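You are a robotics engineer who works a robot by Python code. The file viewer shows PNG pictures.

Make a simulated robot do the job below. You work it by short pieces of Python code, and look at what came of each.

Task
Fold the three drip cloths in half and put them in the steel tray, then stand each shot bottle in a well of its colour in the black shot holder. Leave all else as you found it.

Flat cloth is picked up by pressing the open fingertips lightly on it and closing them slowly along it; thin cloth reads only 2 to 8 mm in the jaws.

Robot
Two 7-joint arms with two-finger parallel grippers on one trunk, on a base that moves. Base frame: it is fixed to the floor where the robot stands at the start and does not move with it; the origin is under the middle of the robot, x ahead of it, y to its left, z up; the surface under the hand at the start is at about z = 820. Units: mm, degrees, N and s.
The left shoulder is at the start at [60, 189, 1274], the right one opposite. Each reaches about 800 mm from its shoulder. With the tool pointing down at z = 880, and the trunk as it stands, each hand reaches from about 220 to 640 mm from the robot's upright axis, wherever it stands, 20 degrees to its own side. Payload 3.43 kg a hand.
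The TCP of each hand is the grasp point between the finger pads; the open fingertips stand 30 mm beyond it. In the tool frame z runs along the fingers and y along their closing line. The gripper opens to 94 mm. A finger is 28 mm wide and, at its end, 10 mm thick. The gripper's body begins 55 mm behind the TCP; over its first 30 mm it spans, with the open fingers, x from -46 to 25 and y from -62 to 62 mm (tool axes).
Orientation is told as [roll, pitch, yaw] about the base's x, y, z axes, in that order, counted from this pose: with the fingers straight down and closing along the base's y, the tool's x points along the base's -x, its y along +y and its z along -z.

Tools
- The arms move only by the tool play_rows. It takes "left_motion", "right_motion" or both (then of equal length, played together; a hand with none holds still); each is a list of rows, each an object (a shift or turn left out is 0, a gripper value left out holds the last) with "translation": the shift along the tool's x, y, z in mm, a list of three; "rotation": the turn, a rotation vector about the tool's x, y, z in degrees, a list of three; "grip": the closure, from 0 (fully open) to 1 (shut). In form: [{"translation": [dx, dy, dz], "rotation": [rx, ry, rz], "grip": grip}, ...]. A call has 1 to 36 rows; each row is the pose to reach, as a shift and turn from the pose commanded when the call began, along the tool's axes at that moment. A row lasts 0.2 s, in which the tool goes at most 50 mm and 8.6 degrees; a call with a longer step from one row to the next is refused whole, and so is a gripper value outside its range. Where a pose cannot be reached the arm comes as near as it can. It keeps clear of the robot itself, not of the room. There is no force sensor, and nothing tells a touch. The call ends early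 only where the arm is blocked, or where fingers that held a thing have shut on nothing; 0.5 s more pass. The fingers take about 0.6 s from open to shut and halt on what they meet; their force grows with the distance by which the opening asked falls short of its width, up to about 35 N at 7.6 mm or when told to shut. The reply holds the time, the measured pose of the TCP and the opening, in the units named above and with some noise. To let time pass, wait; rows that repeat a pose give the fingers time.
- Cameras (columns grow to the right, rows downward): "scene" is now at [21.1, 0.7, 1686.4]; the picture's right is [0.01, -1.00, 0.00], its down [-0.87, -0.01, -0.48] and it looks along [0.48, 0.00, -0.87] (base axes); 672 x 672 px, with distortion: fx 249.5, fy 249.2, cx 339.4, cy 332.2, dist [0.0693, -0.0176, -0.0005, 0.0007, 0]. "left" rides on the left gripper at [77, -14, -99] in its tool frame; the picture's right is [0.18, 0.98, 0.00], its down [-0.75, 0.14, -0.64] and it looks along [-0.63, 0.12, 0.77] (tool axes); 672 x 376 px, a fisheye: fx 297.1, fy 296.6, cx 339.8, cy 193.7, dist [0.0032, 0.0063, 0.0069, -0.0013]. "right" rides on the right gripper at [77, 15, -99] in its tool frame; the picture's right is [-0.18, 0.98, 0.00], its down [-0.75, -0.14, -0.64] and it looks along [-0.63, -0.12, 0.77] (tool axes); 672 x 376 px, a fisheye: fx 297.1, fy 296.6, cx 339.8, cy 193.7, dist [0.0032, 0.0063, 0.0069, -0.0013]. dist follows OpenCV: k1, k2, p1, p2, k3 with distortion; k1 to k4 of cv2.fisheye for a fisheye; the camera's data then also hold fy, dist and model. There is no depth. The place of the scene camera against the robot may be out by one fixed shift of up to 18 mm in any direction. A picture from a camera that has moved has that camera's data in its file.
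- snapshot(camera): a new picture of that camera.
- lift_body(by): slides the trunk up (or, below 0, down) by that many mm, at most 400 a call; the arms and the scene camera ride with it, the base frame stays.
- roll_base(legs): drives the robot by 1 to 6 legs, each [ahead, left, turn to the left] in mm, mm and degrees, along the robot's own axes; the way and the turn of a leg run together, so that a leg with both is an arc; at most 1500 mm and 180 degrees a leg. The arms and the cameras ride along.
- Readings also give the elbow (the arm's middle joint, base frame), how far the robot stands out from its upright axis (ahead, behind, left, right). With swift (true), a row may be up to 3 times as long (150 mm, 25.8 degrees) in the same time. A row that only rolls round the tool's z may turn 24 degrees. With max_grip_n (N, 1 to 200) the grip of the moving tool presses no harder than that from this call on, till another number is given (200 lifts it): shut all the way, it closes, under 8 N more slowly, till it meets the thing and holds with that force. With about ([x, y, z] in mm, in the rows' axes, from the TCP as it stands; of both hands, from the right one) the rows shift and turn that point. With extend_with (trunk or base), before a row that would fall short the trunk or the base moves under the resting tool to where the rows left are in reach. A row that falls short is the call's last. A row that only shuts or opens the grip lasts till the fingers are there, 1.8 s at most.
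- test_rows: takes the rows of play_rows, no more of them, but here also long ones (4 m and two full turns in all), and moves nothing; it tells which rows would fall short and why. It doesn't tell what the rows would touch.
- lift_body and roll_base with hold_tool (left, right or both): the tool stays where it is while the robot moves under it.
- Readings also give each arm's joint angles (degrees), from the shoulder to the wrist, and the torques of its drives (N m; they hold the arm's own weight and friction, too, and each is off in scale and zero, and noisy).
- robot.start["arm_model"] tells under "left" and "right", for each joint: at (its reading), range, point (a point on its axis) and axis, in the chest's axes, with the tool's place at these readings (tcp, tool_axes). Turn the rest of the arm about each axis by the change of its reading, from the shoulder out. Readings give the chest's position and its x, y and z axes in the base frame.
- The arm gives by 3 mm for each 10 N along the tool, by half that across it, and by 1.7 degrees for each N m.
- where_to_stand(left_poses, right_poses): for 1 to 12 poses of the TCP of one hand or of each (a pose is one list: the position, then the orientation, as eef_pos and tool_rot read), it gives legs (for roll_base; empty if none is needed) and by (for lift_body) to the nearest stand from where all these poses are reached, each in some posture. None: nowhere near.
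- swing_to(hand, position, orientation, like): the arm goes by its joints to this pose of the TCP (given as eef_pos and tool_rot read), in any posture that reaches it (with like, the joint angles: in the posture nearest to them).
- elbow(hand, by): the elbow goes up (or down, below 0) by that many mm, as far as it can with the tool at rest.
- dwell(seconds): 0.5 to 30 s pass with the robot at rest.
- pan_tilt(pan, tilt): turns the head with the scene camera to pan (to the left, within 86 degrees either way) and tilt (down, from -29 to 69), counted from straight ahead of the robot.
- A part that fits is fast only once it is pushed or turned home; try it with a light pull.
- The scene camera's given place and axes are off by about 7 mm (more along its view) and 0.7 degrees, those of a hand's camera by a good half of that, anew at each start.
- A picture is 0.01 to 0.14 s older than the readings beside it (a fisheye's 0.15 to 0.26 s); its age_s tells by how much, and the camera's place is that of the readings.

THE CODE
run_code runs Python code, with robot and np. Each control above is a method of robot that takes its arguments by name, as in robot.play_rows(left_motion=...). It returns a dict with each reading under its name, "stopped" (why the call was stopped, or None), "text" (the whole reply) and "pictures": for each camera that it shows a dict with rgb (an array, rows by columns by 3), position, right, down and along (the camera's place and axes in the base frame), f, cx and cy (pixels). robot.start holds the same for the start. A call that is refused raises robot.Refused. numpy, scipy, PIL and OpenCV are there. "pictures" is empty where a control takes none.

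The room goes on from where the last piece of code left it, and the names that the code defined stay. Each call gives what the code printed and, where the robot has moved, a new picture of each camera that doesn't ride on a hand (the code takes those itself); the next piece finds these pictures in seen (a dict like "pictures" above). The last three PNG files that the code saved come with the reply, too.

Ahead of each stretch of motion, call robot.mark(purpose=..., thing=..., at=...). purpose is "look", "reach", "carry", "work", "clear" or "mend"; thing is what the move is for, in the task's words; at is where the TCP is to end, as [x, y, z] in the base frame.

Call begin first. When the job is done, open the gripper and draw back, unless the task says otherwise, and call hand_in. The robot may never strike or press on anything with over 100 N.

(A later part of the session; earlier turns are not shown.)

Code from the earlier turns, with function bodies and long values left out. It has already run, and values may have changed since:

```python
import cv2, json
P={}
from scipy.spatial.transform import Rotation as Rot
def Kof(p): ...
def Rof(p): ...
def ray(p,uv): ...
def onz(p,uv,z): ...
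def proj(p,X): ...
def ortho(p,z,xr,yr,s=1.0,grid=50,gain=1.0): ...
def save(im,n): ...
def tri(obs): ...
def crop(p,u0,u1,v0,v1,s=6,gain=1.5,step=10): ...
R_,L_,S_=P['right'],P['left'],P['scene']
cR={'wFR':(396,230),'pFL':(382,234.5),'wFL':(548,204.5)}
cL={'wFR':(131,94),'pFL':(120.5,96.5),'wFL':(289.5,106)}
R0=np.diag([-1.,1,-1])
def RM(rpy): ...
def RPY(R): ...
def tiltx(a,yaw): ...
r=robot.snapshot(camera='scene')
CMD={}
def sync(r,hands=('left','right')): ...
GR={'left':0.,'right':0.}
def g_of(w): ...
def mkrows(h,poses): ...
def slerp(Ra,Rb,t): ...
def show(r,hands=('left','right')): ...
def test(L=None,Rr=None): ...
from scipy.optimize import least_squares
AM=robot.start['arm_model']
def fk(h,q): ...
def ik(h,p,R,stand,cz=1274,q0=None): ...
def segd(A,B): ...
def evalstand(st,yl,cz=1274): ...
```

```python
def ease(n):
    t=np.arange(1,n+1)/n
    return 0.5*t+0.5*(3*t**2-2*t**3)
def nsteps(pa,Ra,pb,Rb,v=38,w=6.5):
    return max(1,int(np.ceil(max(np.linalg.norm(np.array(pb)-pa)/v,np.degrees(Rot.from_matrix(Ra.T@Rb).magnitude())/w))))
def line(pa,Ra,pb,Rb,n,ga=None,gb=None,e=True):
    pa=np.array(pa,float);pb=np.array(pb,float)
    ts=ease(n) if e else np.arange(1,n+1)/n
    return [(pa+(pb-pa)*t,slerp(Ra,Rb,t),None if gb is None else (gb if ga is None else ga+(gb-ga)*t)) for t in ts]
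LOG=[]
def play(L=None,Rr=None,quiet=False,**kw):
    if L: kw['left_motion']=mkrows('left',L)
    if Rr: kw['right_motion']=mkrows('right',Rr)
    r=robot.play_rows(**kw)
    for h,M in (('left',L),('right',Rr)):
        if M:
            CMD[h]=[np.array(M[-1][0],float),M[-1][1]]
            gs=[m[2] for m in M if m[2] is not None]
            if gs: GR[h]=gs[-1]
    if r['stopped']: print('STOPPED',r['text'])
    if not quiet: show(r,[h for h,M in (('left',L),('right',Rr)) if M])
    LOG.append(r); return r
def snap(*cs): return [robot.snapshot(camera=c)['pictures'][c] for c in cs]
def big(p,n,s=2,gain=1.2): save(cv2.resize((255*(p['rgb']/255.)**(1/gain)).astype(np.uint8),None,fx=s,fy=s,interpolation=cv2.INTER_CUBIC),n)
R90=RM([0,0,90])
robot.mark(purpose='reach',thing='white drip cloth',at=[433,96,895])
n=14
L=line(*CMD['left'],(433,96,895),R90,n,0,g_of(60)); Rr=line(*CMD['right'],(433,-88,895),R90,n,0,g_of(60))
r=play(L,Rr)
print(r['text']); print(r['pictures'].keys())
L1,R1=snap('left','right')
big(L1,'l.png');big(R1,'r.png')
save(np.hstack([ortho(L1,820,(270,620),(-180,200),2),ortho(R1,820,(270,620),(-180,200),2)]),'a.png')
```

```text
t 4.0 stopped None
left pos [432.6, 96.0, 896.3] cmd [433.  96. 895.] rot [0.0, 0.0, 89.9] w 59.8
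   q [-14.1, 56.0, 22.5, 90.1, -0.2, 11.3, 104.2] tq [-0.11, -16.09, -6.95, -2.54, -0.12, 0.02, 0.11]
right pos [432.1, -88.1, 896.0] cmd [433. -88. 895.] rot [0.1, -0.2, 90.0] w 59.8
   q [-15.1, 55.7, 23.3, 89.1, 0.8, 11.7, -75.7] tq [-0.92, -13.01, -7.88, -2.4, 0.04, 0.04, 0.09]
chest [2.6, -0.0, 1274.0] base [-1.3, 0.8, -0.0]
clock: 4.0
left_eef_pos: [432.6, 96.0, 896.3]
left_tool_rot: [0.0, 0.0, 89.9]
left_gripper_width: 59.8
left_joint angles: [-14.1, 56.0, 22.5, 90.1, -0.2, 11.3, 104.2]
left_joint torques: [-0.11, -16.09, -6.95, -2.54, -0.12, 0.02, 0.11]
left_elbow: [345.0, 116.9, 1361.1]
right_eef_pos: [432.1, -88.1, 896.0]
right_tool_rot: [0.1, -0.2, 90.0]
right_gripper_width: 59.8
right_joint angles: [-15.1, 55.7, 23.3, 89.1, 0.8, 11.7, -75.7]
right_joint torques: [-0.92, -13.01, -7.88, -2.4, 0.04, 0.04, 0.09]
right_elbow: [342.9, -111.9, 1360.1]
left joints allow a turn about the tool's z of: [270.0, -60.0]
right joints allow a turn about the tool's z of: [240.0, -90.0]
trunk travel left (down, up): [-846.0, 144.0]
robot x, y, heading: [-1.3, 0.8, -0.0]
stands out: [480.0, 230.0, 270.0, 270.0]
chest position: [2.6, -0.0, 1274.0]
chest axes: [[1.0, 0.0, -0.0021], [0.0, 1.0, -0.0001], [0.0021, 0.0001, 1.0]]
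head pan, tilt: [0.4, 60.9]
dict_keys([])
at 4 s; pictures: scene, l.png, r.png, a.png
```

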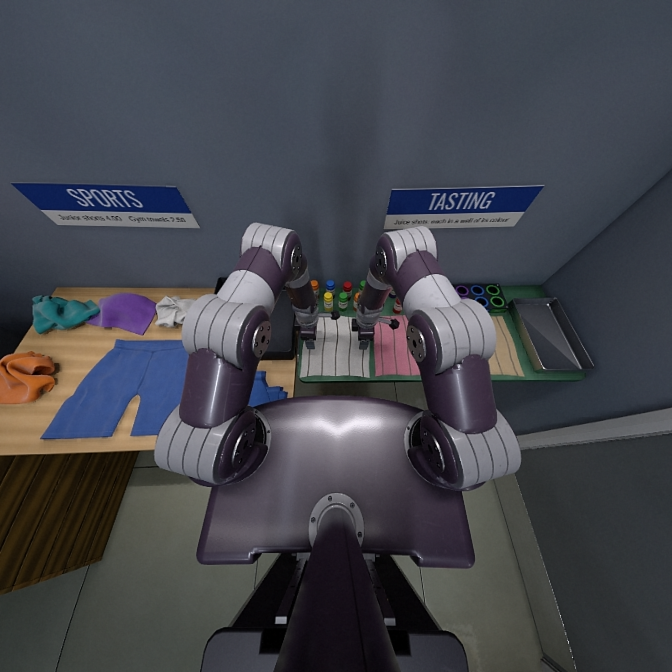

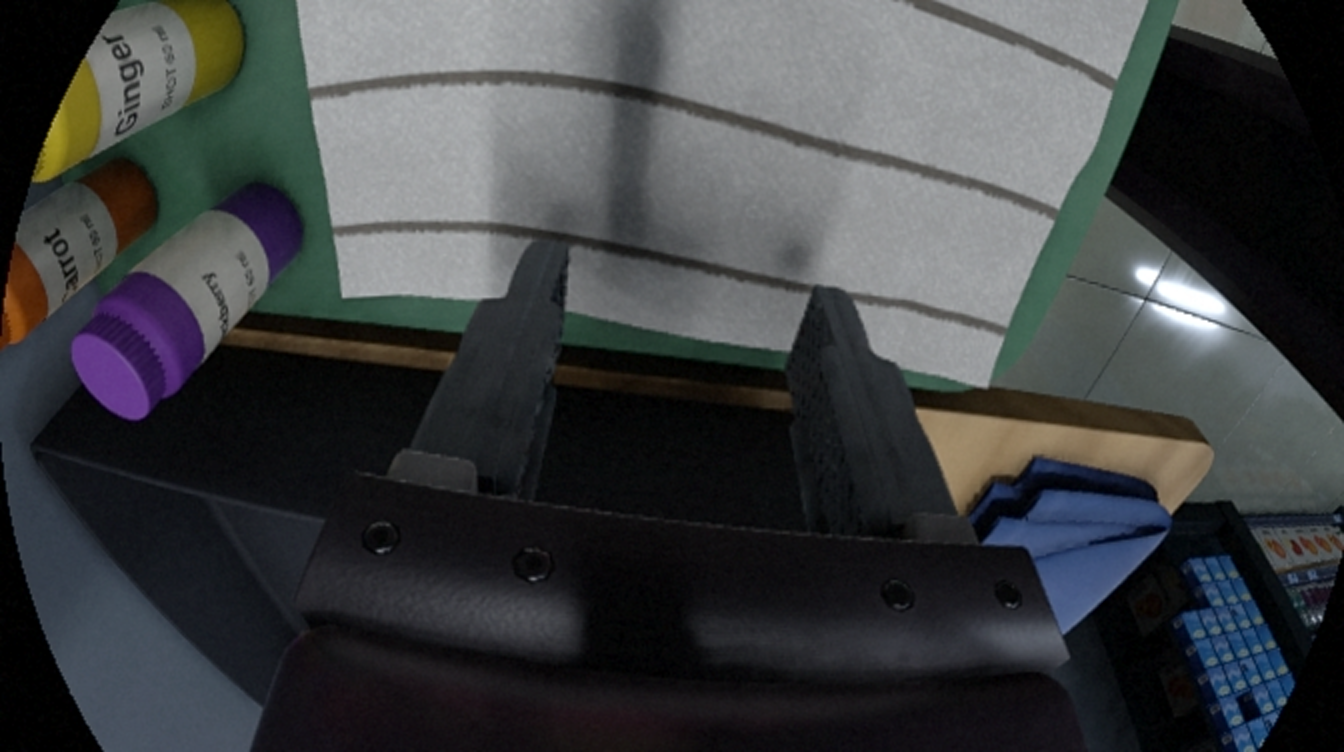

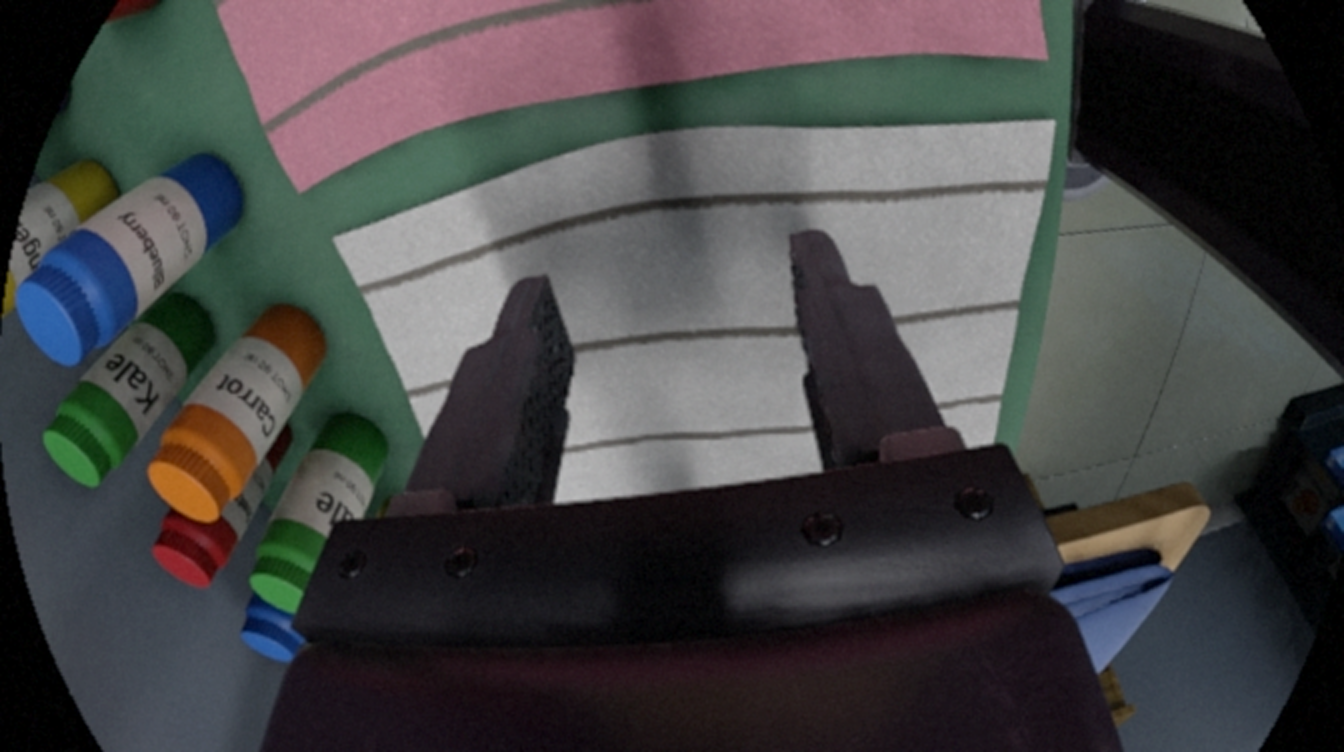

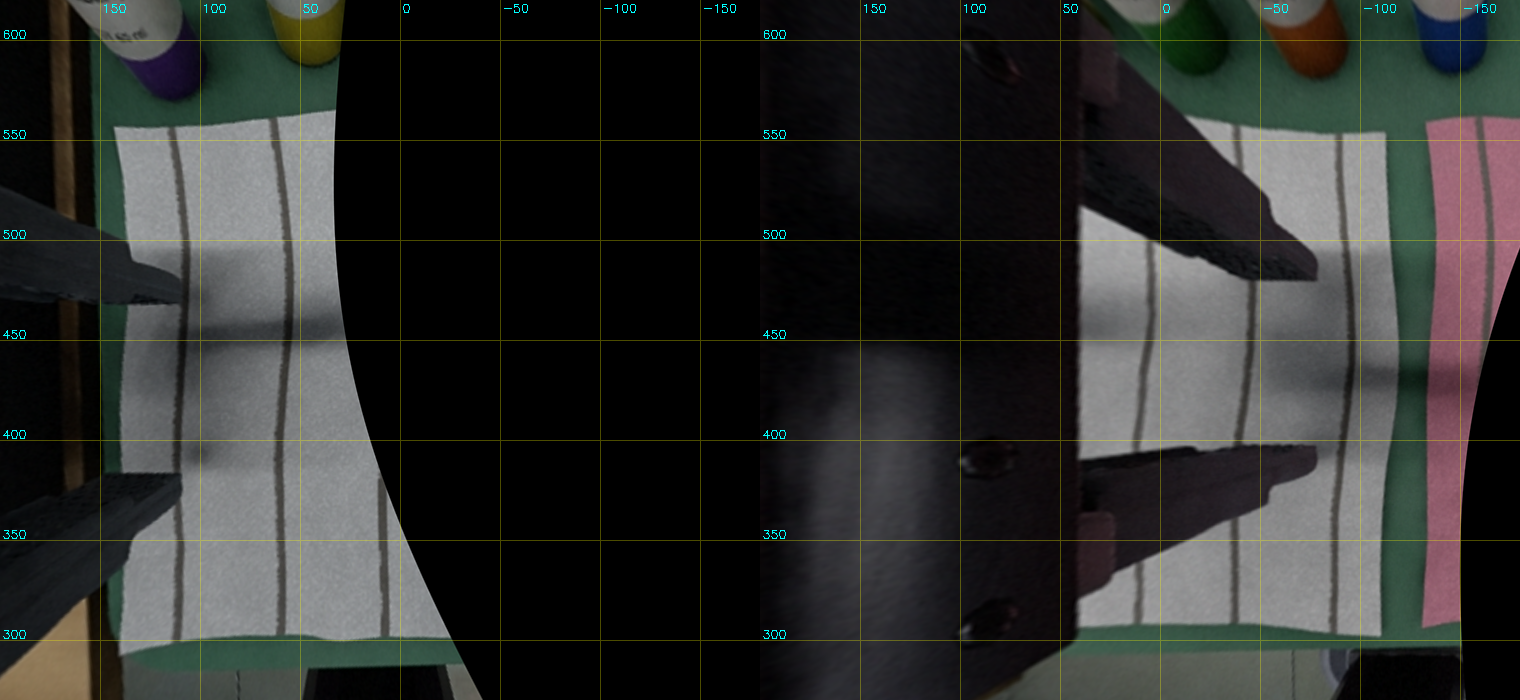

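```python
S1=seen['scene']
robot.mark(purpose='reach',thing='white drip cloth',at=[429,100,849])
def ease_out(pa,Ra,pb,Rb,ts): 
    pa=np.array(pa,float);pb=np.array(pb,float)
    return [(pa+(pb-pa)*t,slerp(Ra,Rb,t),None) for t in ts]
ts=[.35,.65,.85,.95,1]
r=play(ease_out(*CMD['left'],(429.5,100,849),R90,ts),ease_out(*CMD['right'],(429.5,-84,848),R90,ts))
L2,R2=snap('left','right')
big(L2,'l.png');big(R2,'r.png')
```

```text
t 5.3 stopped None
left pos [428.6, 99.3, 853.0] cmd [429.5 100.  849. ] rot [-0.1, 0.0, 89.9] w 59.8
   q [-13.7, 63.2, 23.3, 84.8, -0.2, 8.5, 103.8] tq [0.75, -12.22, -5.15, -1.69, -0.1, 0.09, 0.11]
right pos [428.5, -84.3, 850.0] cmd [429.5 -84.  848. ] rot [0.0, -0.2, 90.0] w 59.8
   q [-15.8, 63.8, 23.8, 82.9, 1.0, 9.5, -75.2] tq [-1.06, -12.39, -7.43, -1.84, 0.1, 0.08, 0.04]
chest [1.8, -0.4, 1274.2] base [-1.3, 0.8, -0.0]
at 5 s; pictures: scene, l.png, r.png
```

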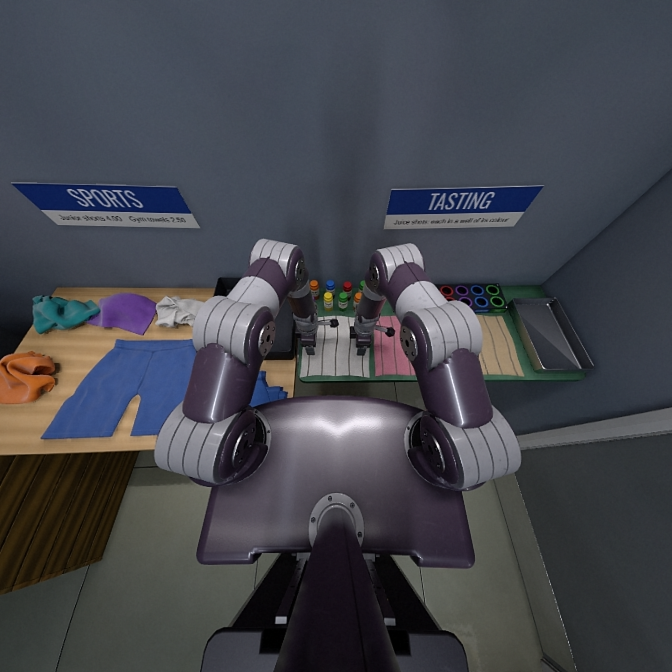

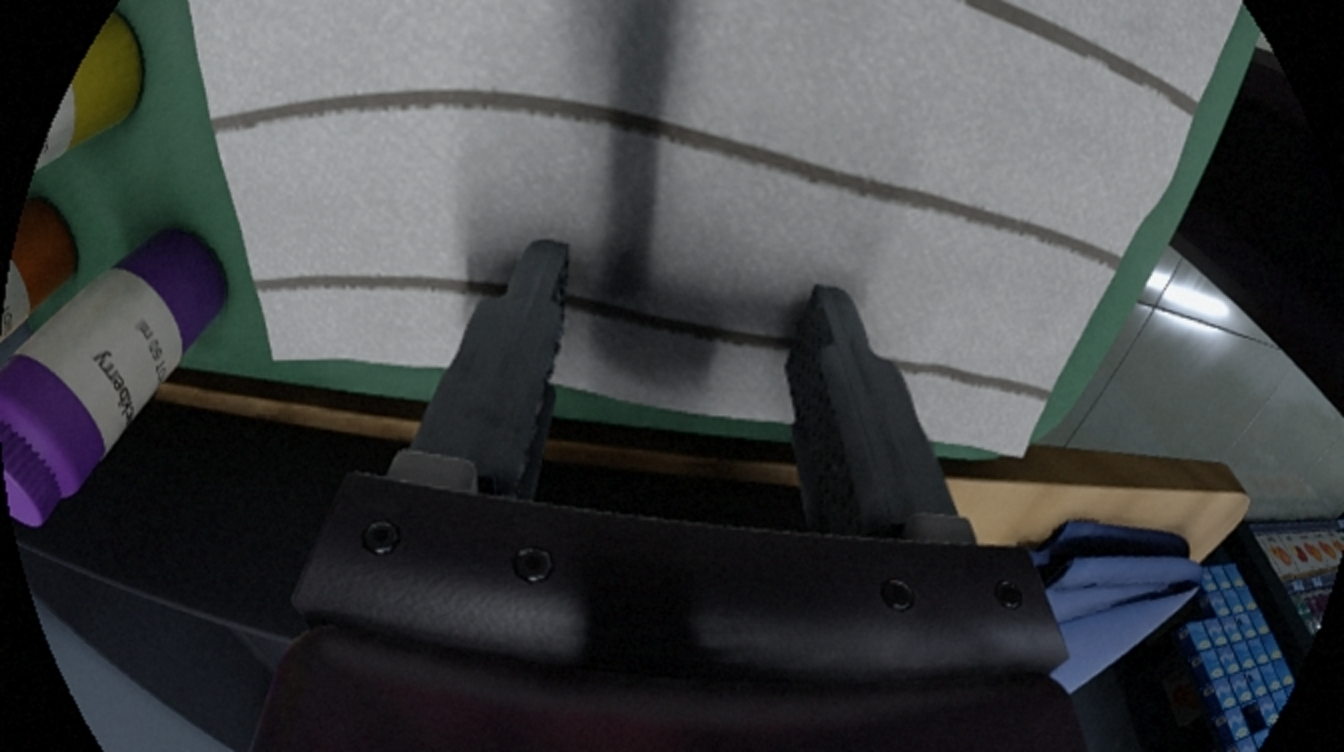

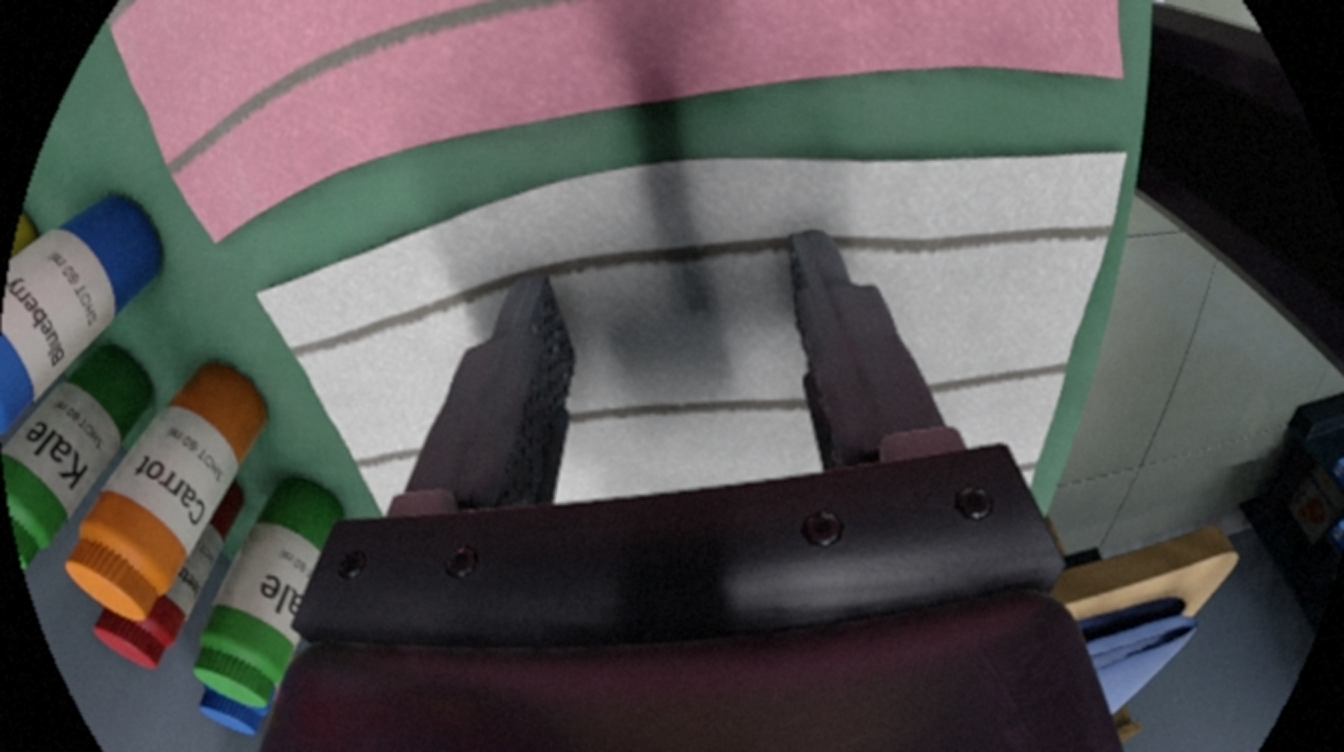

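```python
save(np.hstack([ortho(L2,823,(280,580),(20,200),3,10),ortho(R2,820,(280,580),(-180,0),3,10)]),'a.png')
for p,z,pts in ((L2,823,[(108,66),(559,134),(283,122),(407,143),(129,143),(524,198)]),(R2,820,[(147,177),(554,116),(274,138),(395,117)])):
    print(onz(p,pts,z))
```

```text
[[559.5  65.5 823. ]
 [305.2  60.8 823. ]
 [459.5  89.5 823. ]
 [396.   89.8 823. ]
 [554.5 113.7 823. ]
 [302.5 110.8 823. ]]
[[550.8 -90.4 820. ]
 [305.8 -87.8 820. ]
 [459.7 -96.7 820. ]
 [398.8 -96.9 820. ]]
at 5 s; pictures: a.png
```

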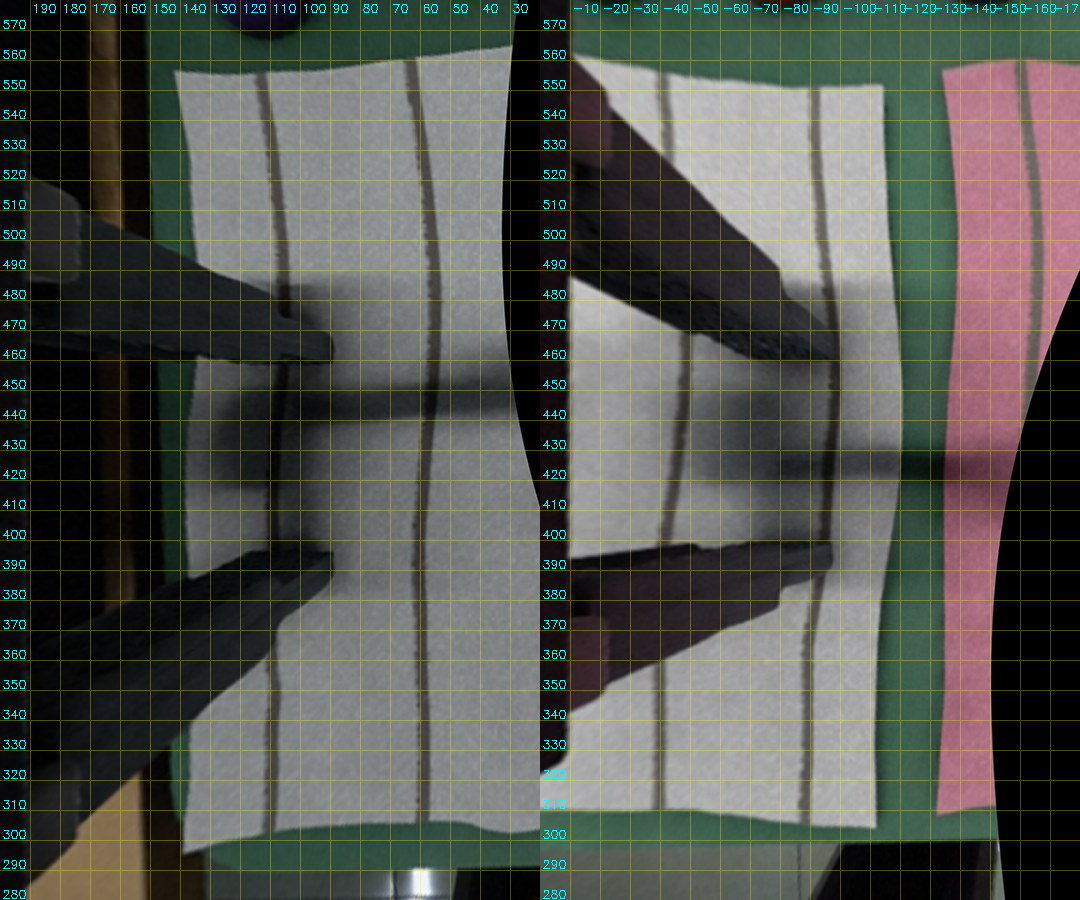

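```python
robot.mark(purpose='work',thing='white drip cloth',at=[429.5,100,850])
gs=list(np.linspace(g_of(60),1,11)[1:])+[1]
r=play([((429.5,100,850.3),R90,g) for g in gs],[((429.5,-84,847.3),R90,g) for g in gs])
L3,R3=snap('left','right')
big(L3,'l.png');big(R3,'r.png')
```

```text
t 13.9 stopped None
left pos [428.0, 99.2, 853.3] cmd [429.5 100.  850.3] rot [0.0, -0.1, 90.0] w 2.4
   q [-13.7, 63.2, 23.2, 84.7, -0.3, 8.8, 104.0] tq [0.13, -14.66, -6.39, -2.64, 0.04, -0.47, 0.08]
right pos [428.0, -84.1, 849.6] cmd [429.5 -84.  847.3] rot [0.1, 0.2, 90.1] w 8.8
   q [-16.0, 63.9, 23.7, 82.7, -1.0, 9.8, -73.1] tq [-0.63, -11.99, -6.99, -2.16, 0.05, -0.47, 0.0]
chest [1.2, 0.2, 1274.1] base [-1.3, 0.8, -0.0]
at 14 s; pictures: scene, l.png, r.png
```

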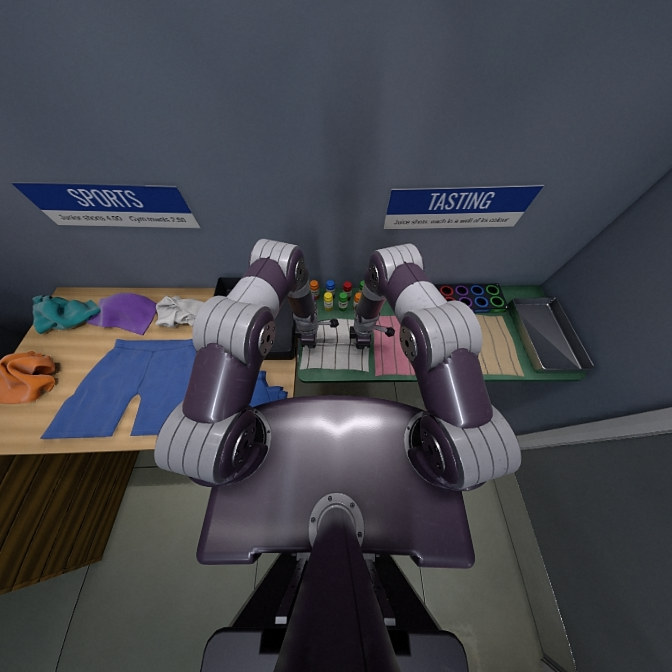

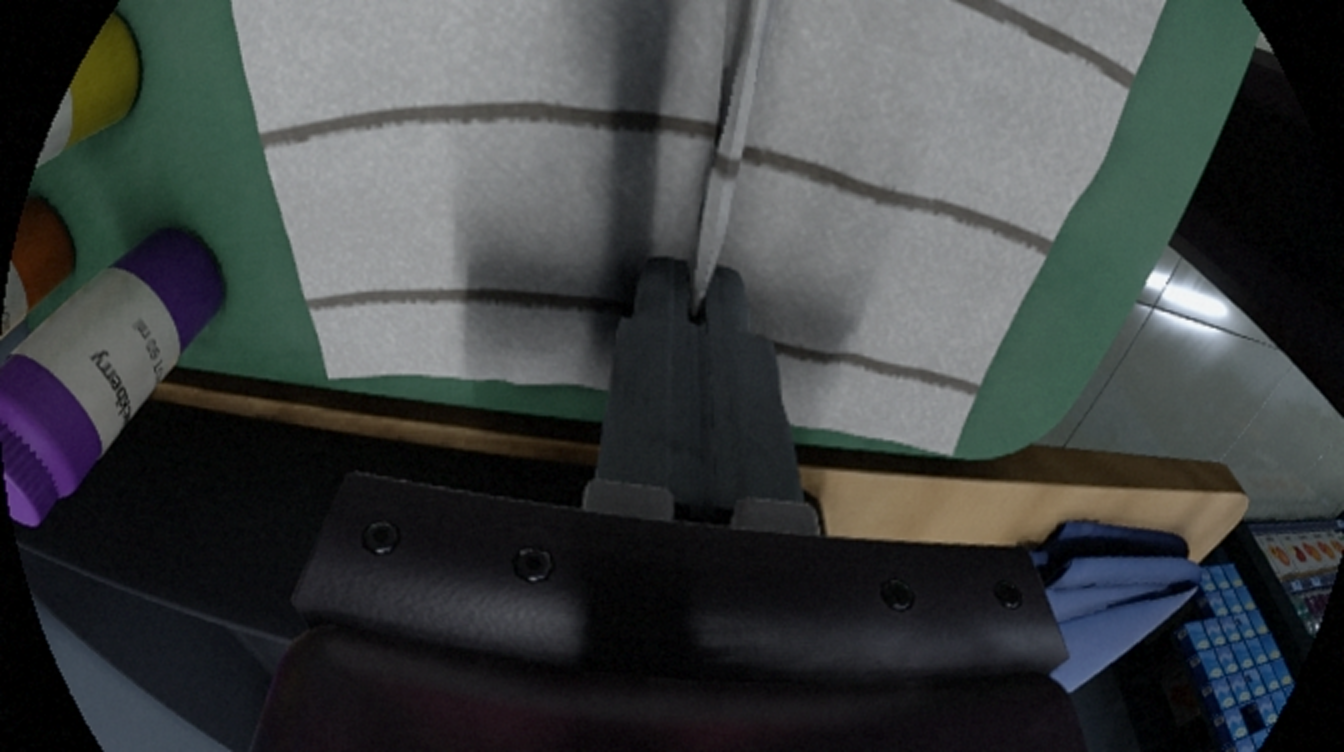

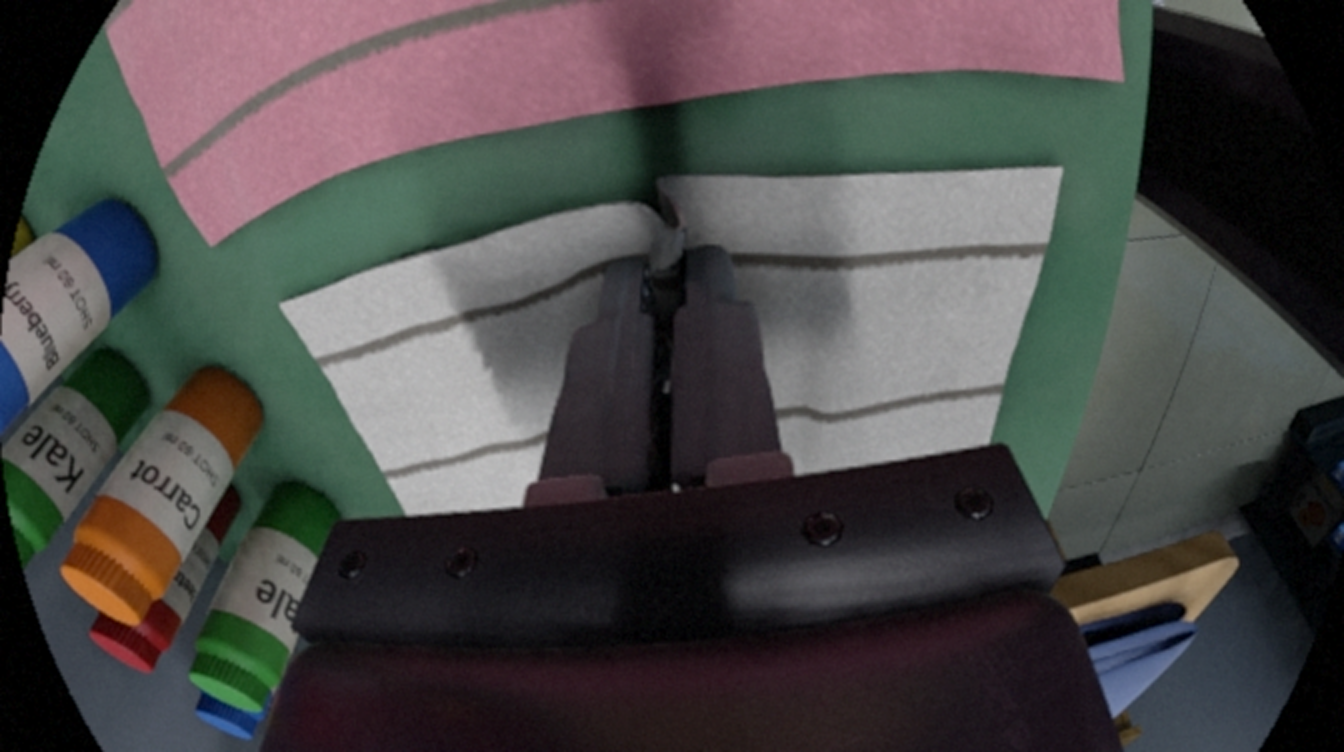

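```python
print(onz(L3,[(154,152),(489,194),(131,69),(526,124)],823), onz(R3,[(158,181),(524,125)],820))
robot.mark(purpose='work',thing='white drip cloth',at=[429.5,100,1000])
n=10
r=play(line(*CMD['left'],(429.5,100,1002),R90,n),line(*CMD['right'],(429.5,-84,999),R90,n))
L4,R4,S4=snap('left','right','scene')
big(L4,'l.png');big(R4,'r.png');save(crop(S4,280,420,290,400,8,1.1),'a.png')
```

```text
[[535.9 118.2 823. ]
 [331.2 113.  823. ]
 [542.8  67.5 823. ]
 [332.   62.1 823. ]] [[543.1 -85.9 820. ]
 [325.9 -84.  820. ]]
t 16.4 stopped None
left pos [428.2, 99.8, 1003.2] cmd [ 429.5  100.  1002. ] rot [-0.1, 0.0, 90.0] w 2.4
   q [-13.7, 38.0, 20.9, 101.2, 0.0, 19.8, 103.6] tq [0.17, -13.59, -7.55, -3.48, -0.08, 0.11, 0.16]
right pos [428.5, -84.1, 1000.2] cmd [429.5 -84.  999. ] rot [-0.1, 0.1, 90.1] w 8.5
   q [-16.0, 38.5, 21.6, 99.4, -0.5, 20.3, -73.6] tq [-0.61, -11.21, -8.78, -2.95, 0.01, 0.09, 0.03]
chest [2.1, 0.1, 1274.0] base [-1.3, 0.8, -0.0]
at 17 s; pictures: scene, l.png, r.png, a.png
```

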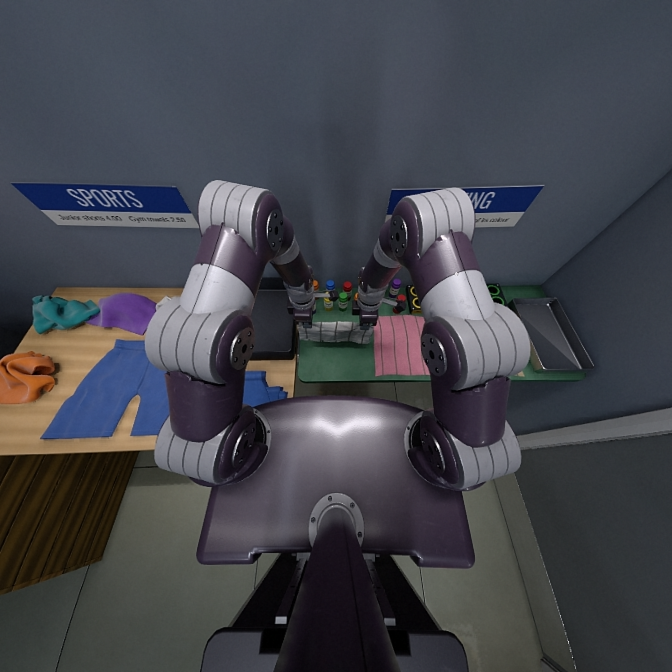

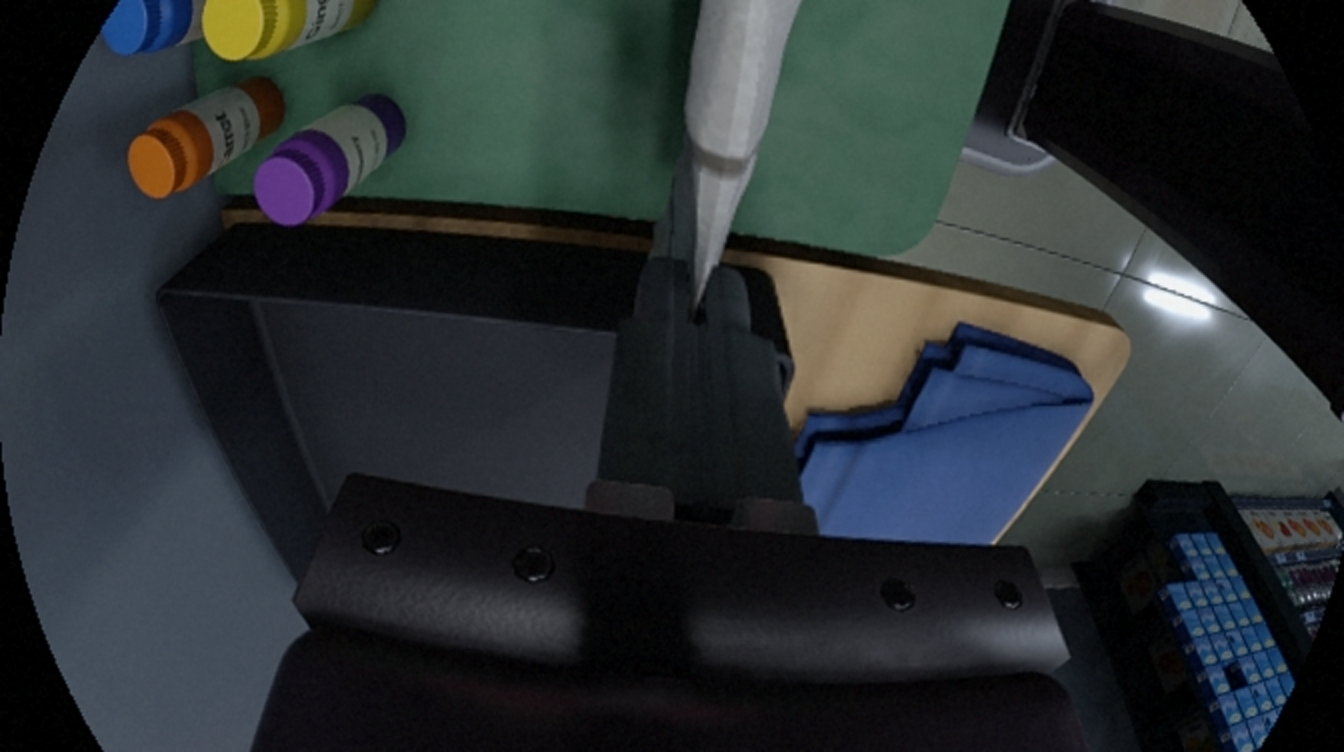

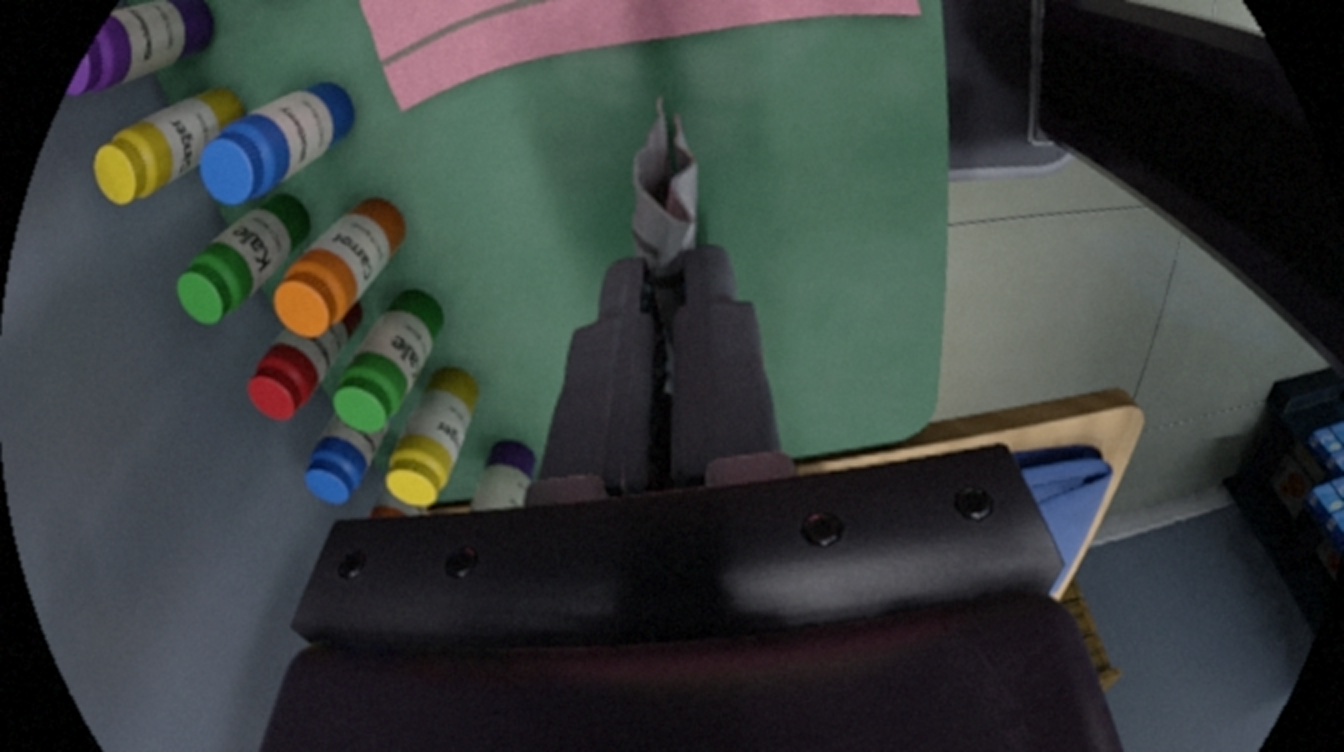

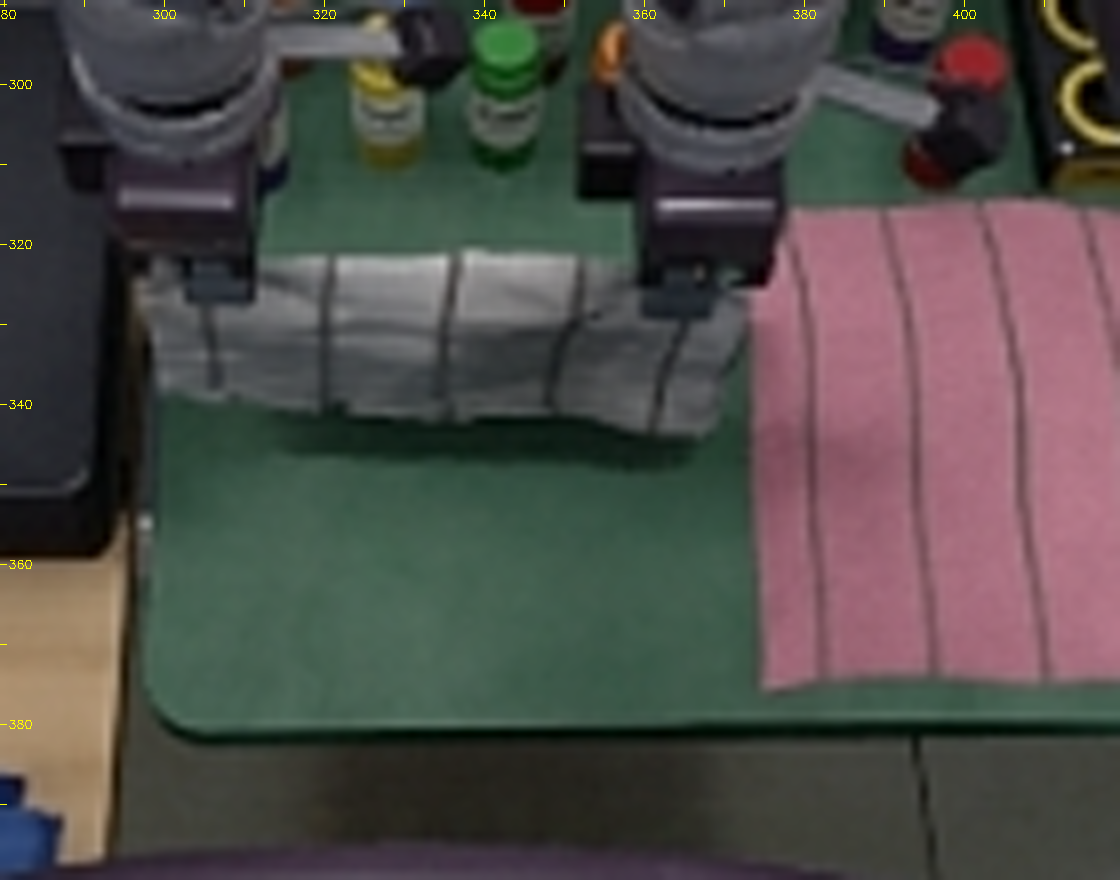

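```python
print('mast foot',tri([(L4,(507,69)),(R4,(519,71))]))
for z in (100,150,200,250): print(z,onz(R4,[(476,88),(525,86)],z),onz(L4,[(481,78),(510,86)],z))
save(crop(S4,495,610,275,395,9,1.4,5),'a.png')
save(crop(R4,440,600,0,130,6,2.0,10),'b.png')
save(crop(S4,440,672,370,672,3,1.6,10),'c.png')
```

```text
mast foot (array([-70.9, 115.8, 313.2]), [array([0.2, 0.1]), array([-0.2, -0.1])])
100 [[ -19.7  250.   100. ]
 [-237.7  254.6  100. ]] [[-117.   208.7  100. ]
 [-251.3  199.8  100. ]]
150 [[   2.   229.4  150. ]
 [-205.1  233.9  150. ]] [[ -89.1  199.4  150. ]
 [-216.7  191.   150. ]]
200 [[  23.7  208.9  200. ]
 [-172.6  213.1  200. ]] [[ -61.1  190.1  200. ]
 [-182.   182.2  200. ]]
250 [[  45.4  188.3  250. ]
 [-140.   192.3  250. ]] [[ -33.2  180.9  250. ]
 [-147.4  173.3  250. ]]
at 17 s; pictures: a.png, b.png, c.png
```

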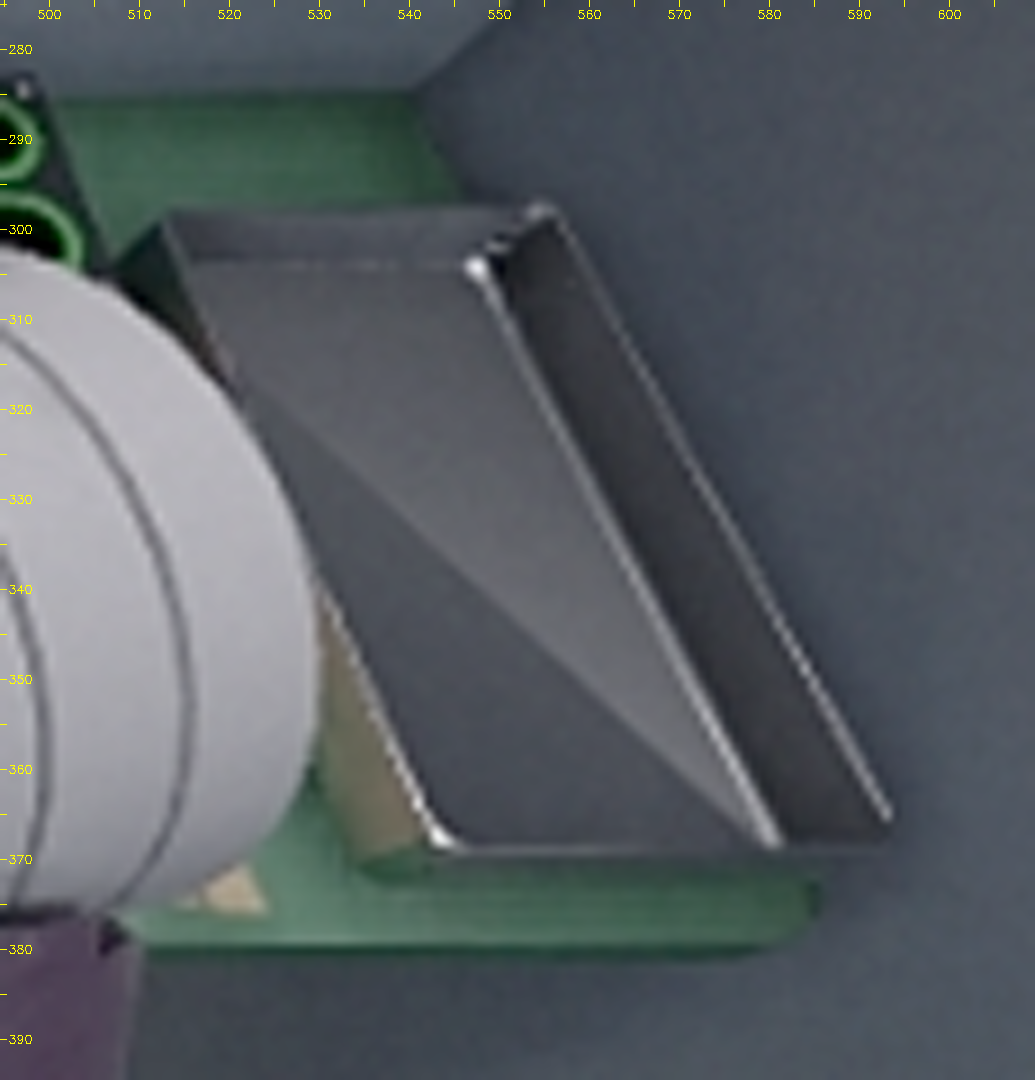

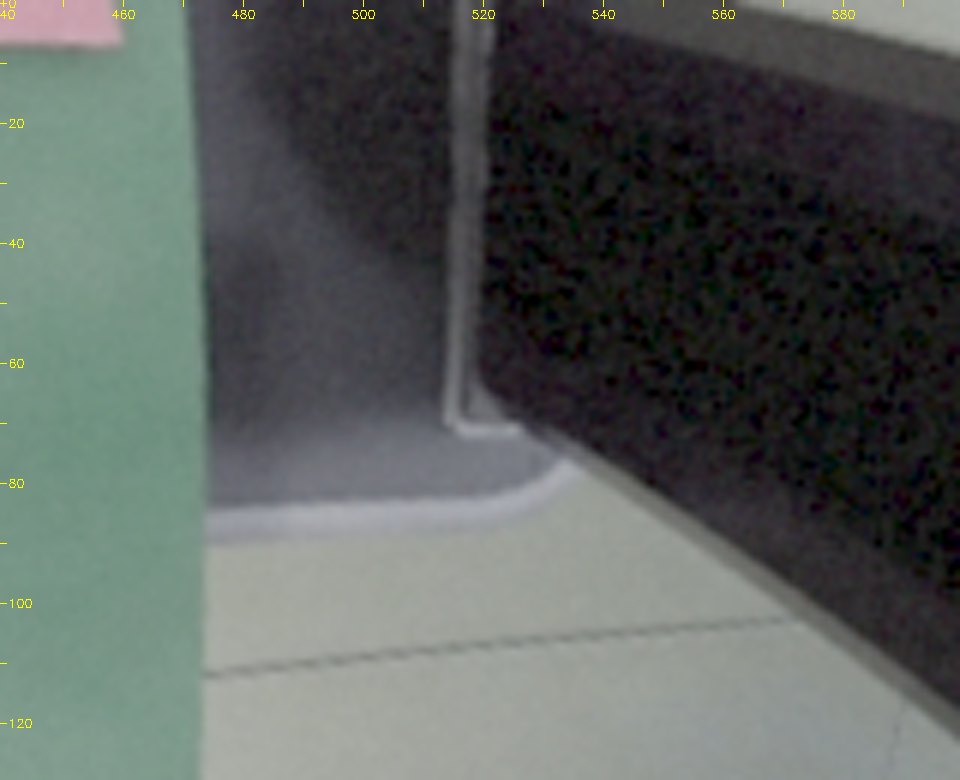

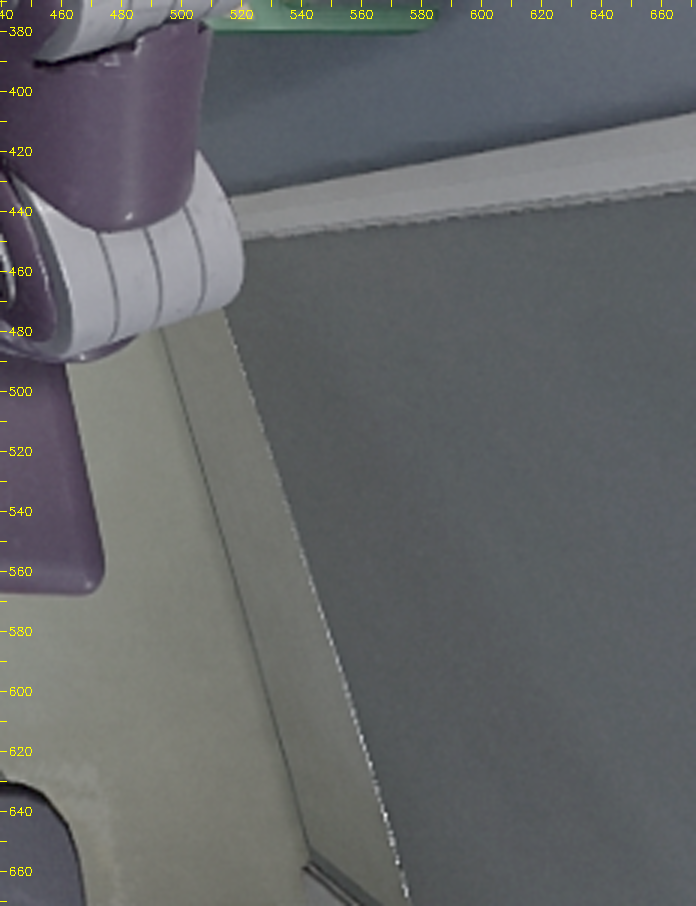

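```python
def Rz(a): return Rot.from_euler('z',a,degrees=True).as_matrix()
def Rx(a): return Rot.from_euler('x',a,degrees=True).as_matrix()
def pair(c,yaw,tilt=0,half=92,dz=1.5,g=None,tip=False):
    # c: middle between the TCPs (or between the fingertips); yaw 90: hands side by side, yaw 0: left hand far
    R=Rz(yaw)@Rx(-tilt)@R0; u=Rz(yaw)@np.array([1.,0,0]); c=np.array(c,float)
    if tip: c=c-30*R[:,2]
    return (c+half*u+[0,0,dz],R,g),(c-half*u-[0,0,dz],R,g)
def unzip(ps): return [p[0] for p in ps],[p[1] for p in ps]
print(np.allclose(pair((0,0,0),90)[0][1],R90))
c0=np.array([429.5,8,1000.5]);c1=np.array([395,30,1062.])
L,Rr=unzip([pair(c0+(c1-c0)*t,90-60*t) for t in ease(11)])
t=test(L,Rr)
def leg_to(cur,tgt):
    th=np.radians(tgt[2]-cur[2]); d=(Rz(-cur[2])@np.array([tgt[0]-cur[0],tgt[1]-cur[1],0]))[:2]
    V=np.eye(2) if abs(th)<1e-6 else np.array([[np.sin(th),-(1-np.cos(th))],[1-np.cos(th),np.sin(th)]])/th
    a=np.linalg.solve(V,d); return [float(a[0]),float(a[1]),float(np.degrees(th))]
leg=leg_to((-1.3,0.8,0),(100,-470,-30)); print(leg)
if 'every row' in t['text']:
    robot.mark(purpose='carry',thing='white drip cloth',at=[549,-641,1063])
    r=play(L,Rr)
    if not r['stopped']:
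        r=robot.roll_base(legs=[leg]); print(r['text']); sync(r)
        L5,R5,S5=snap('left','right','scene')
        big(L5,'l.png');big(R5,'r.png')
```

```text
True
every row is in reach
[222.23017664317874, -433.47421073799273, -29.999999999999996]
t 20.8 stopped None
left pos [474.2, 75.8, 1065.1] cmd [ 474.7   76.  1063.5] rot [0.0, 0.2, 29.9] w 2.4
   q [-15.3, 37.6, 14.1, 92.8, 0.2, 35.7, 45.0] tq [0.41, -15.68, -8.67, -4.61, -0.1, -0.05, 0.04]
right pos [314.3, -15.7, 1062.1] cmd [ 315.3  -16.  1060.5] rot [0.0, 0.0, 30.3] w 8.2
   q [-34.4, 19.6, 24.3, 117.9, -0.2, 18.1, 4.4] tq [-0.3, -8.28, -7.15, -2.78, 0.09, 0.19, 0.06]
chest [1.8, 0.3, 1274.0] base [-1.3, 0.8, -0.0]
clock: 24.4
left_eef_pos: [548.5, -639.5, 1064.6]
left_tool_rot: [0.0, 0.3, -0.3]
left_gripper_width: 2.4
left_joint angles: [-15.3, 37.6, 14.1, 92.9, 0.2, 35.5, 45.1]
left_joint torques: [-0.05, -15.73, -8.53, -4.39, -0.07, -0.16, 0.03]
left_elbow: [418.1, -507.1, 1471.1]
right_eef_pos: [364.6, -638.3, 1061.3]
right_tool_rot: [0.1, 0.0, -0.6]
right_gripper_width: 7.8
right_joint angles: [-34.3, 19.7, 24.4, 117.8, 0.1, 18.0, 4.5]
right_joint torques: [-0.95, -9.35, -6.76, -2.11, 0.01, 0.12, 0.1]
right_elbow: [246.1, -646.0, 1514.0]
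trunk travel left (down, up): [-846.0, 144.0]
robot x, y, heading: [104.6, -469.0, -30.3]
stands out: [530.0, 260.0, 270.0, 280.0]
chest position: [102.9, -466.7, 1273.8]
chest axes: [[0.8631, -0.505, -0.0017], [0.505, 0.8631, -0.0002], [0.0016, -0.0006, 1.0]]
head pan, tilt: [0.4, 60.9]
at 25 s; pictures: scene, l.png, r.png
```

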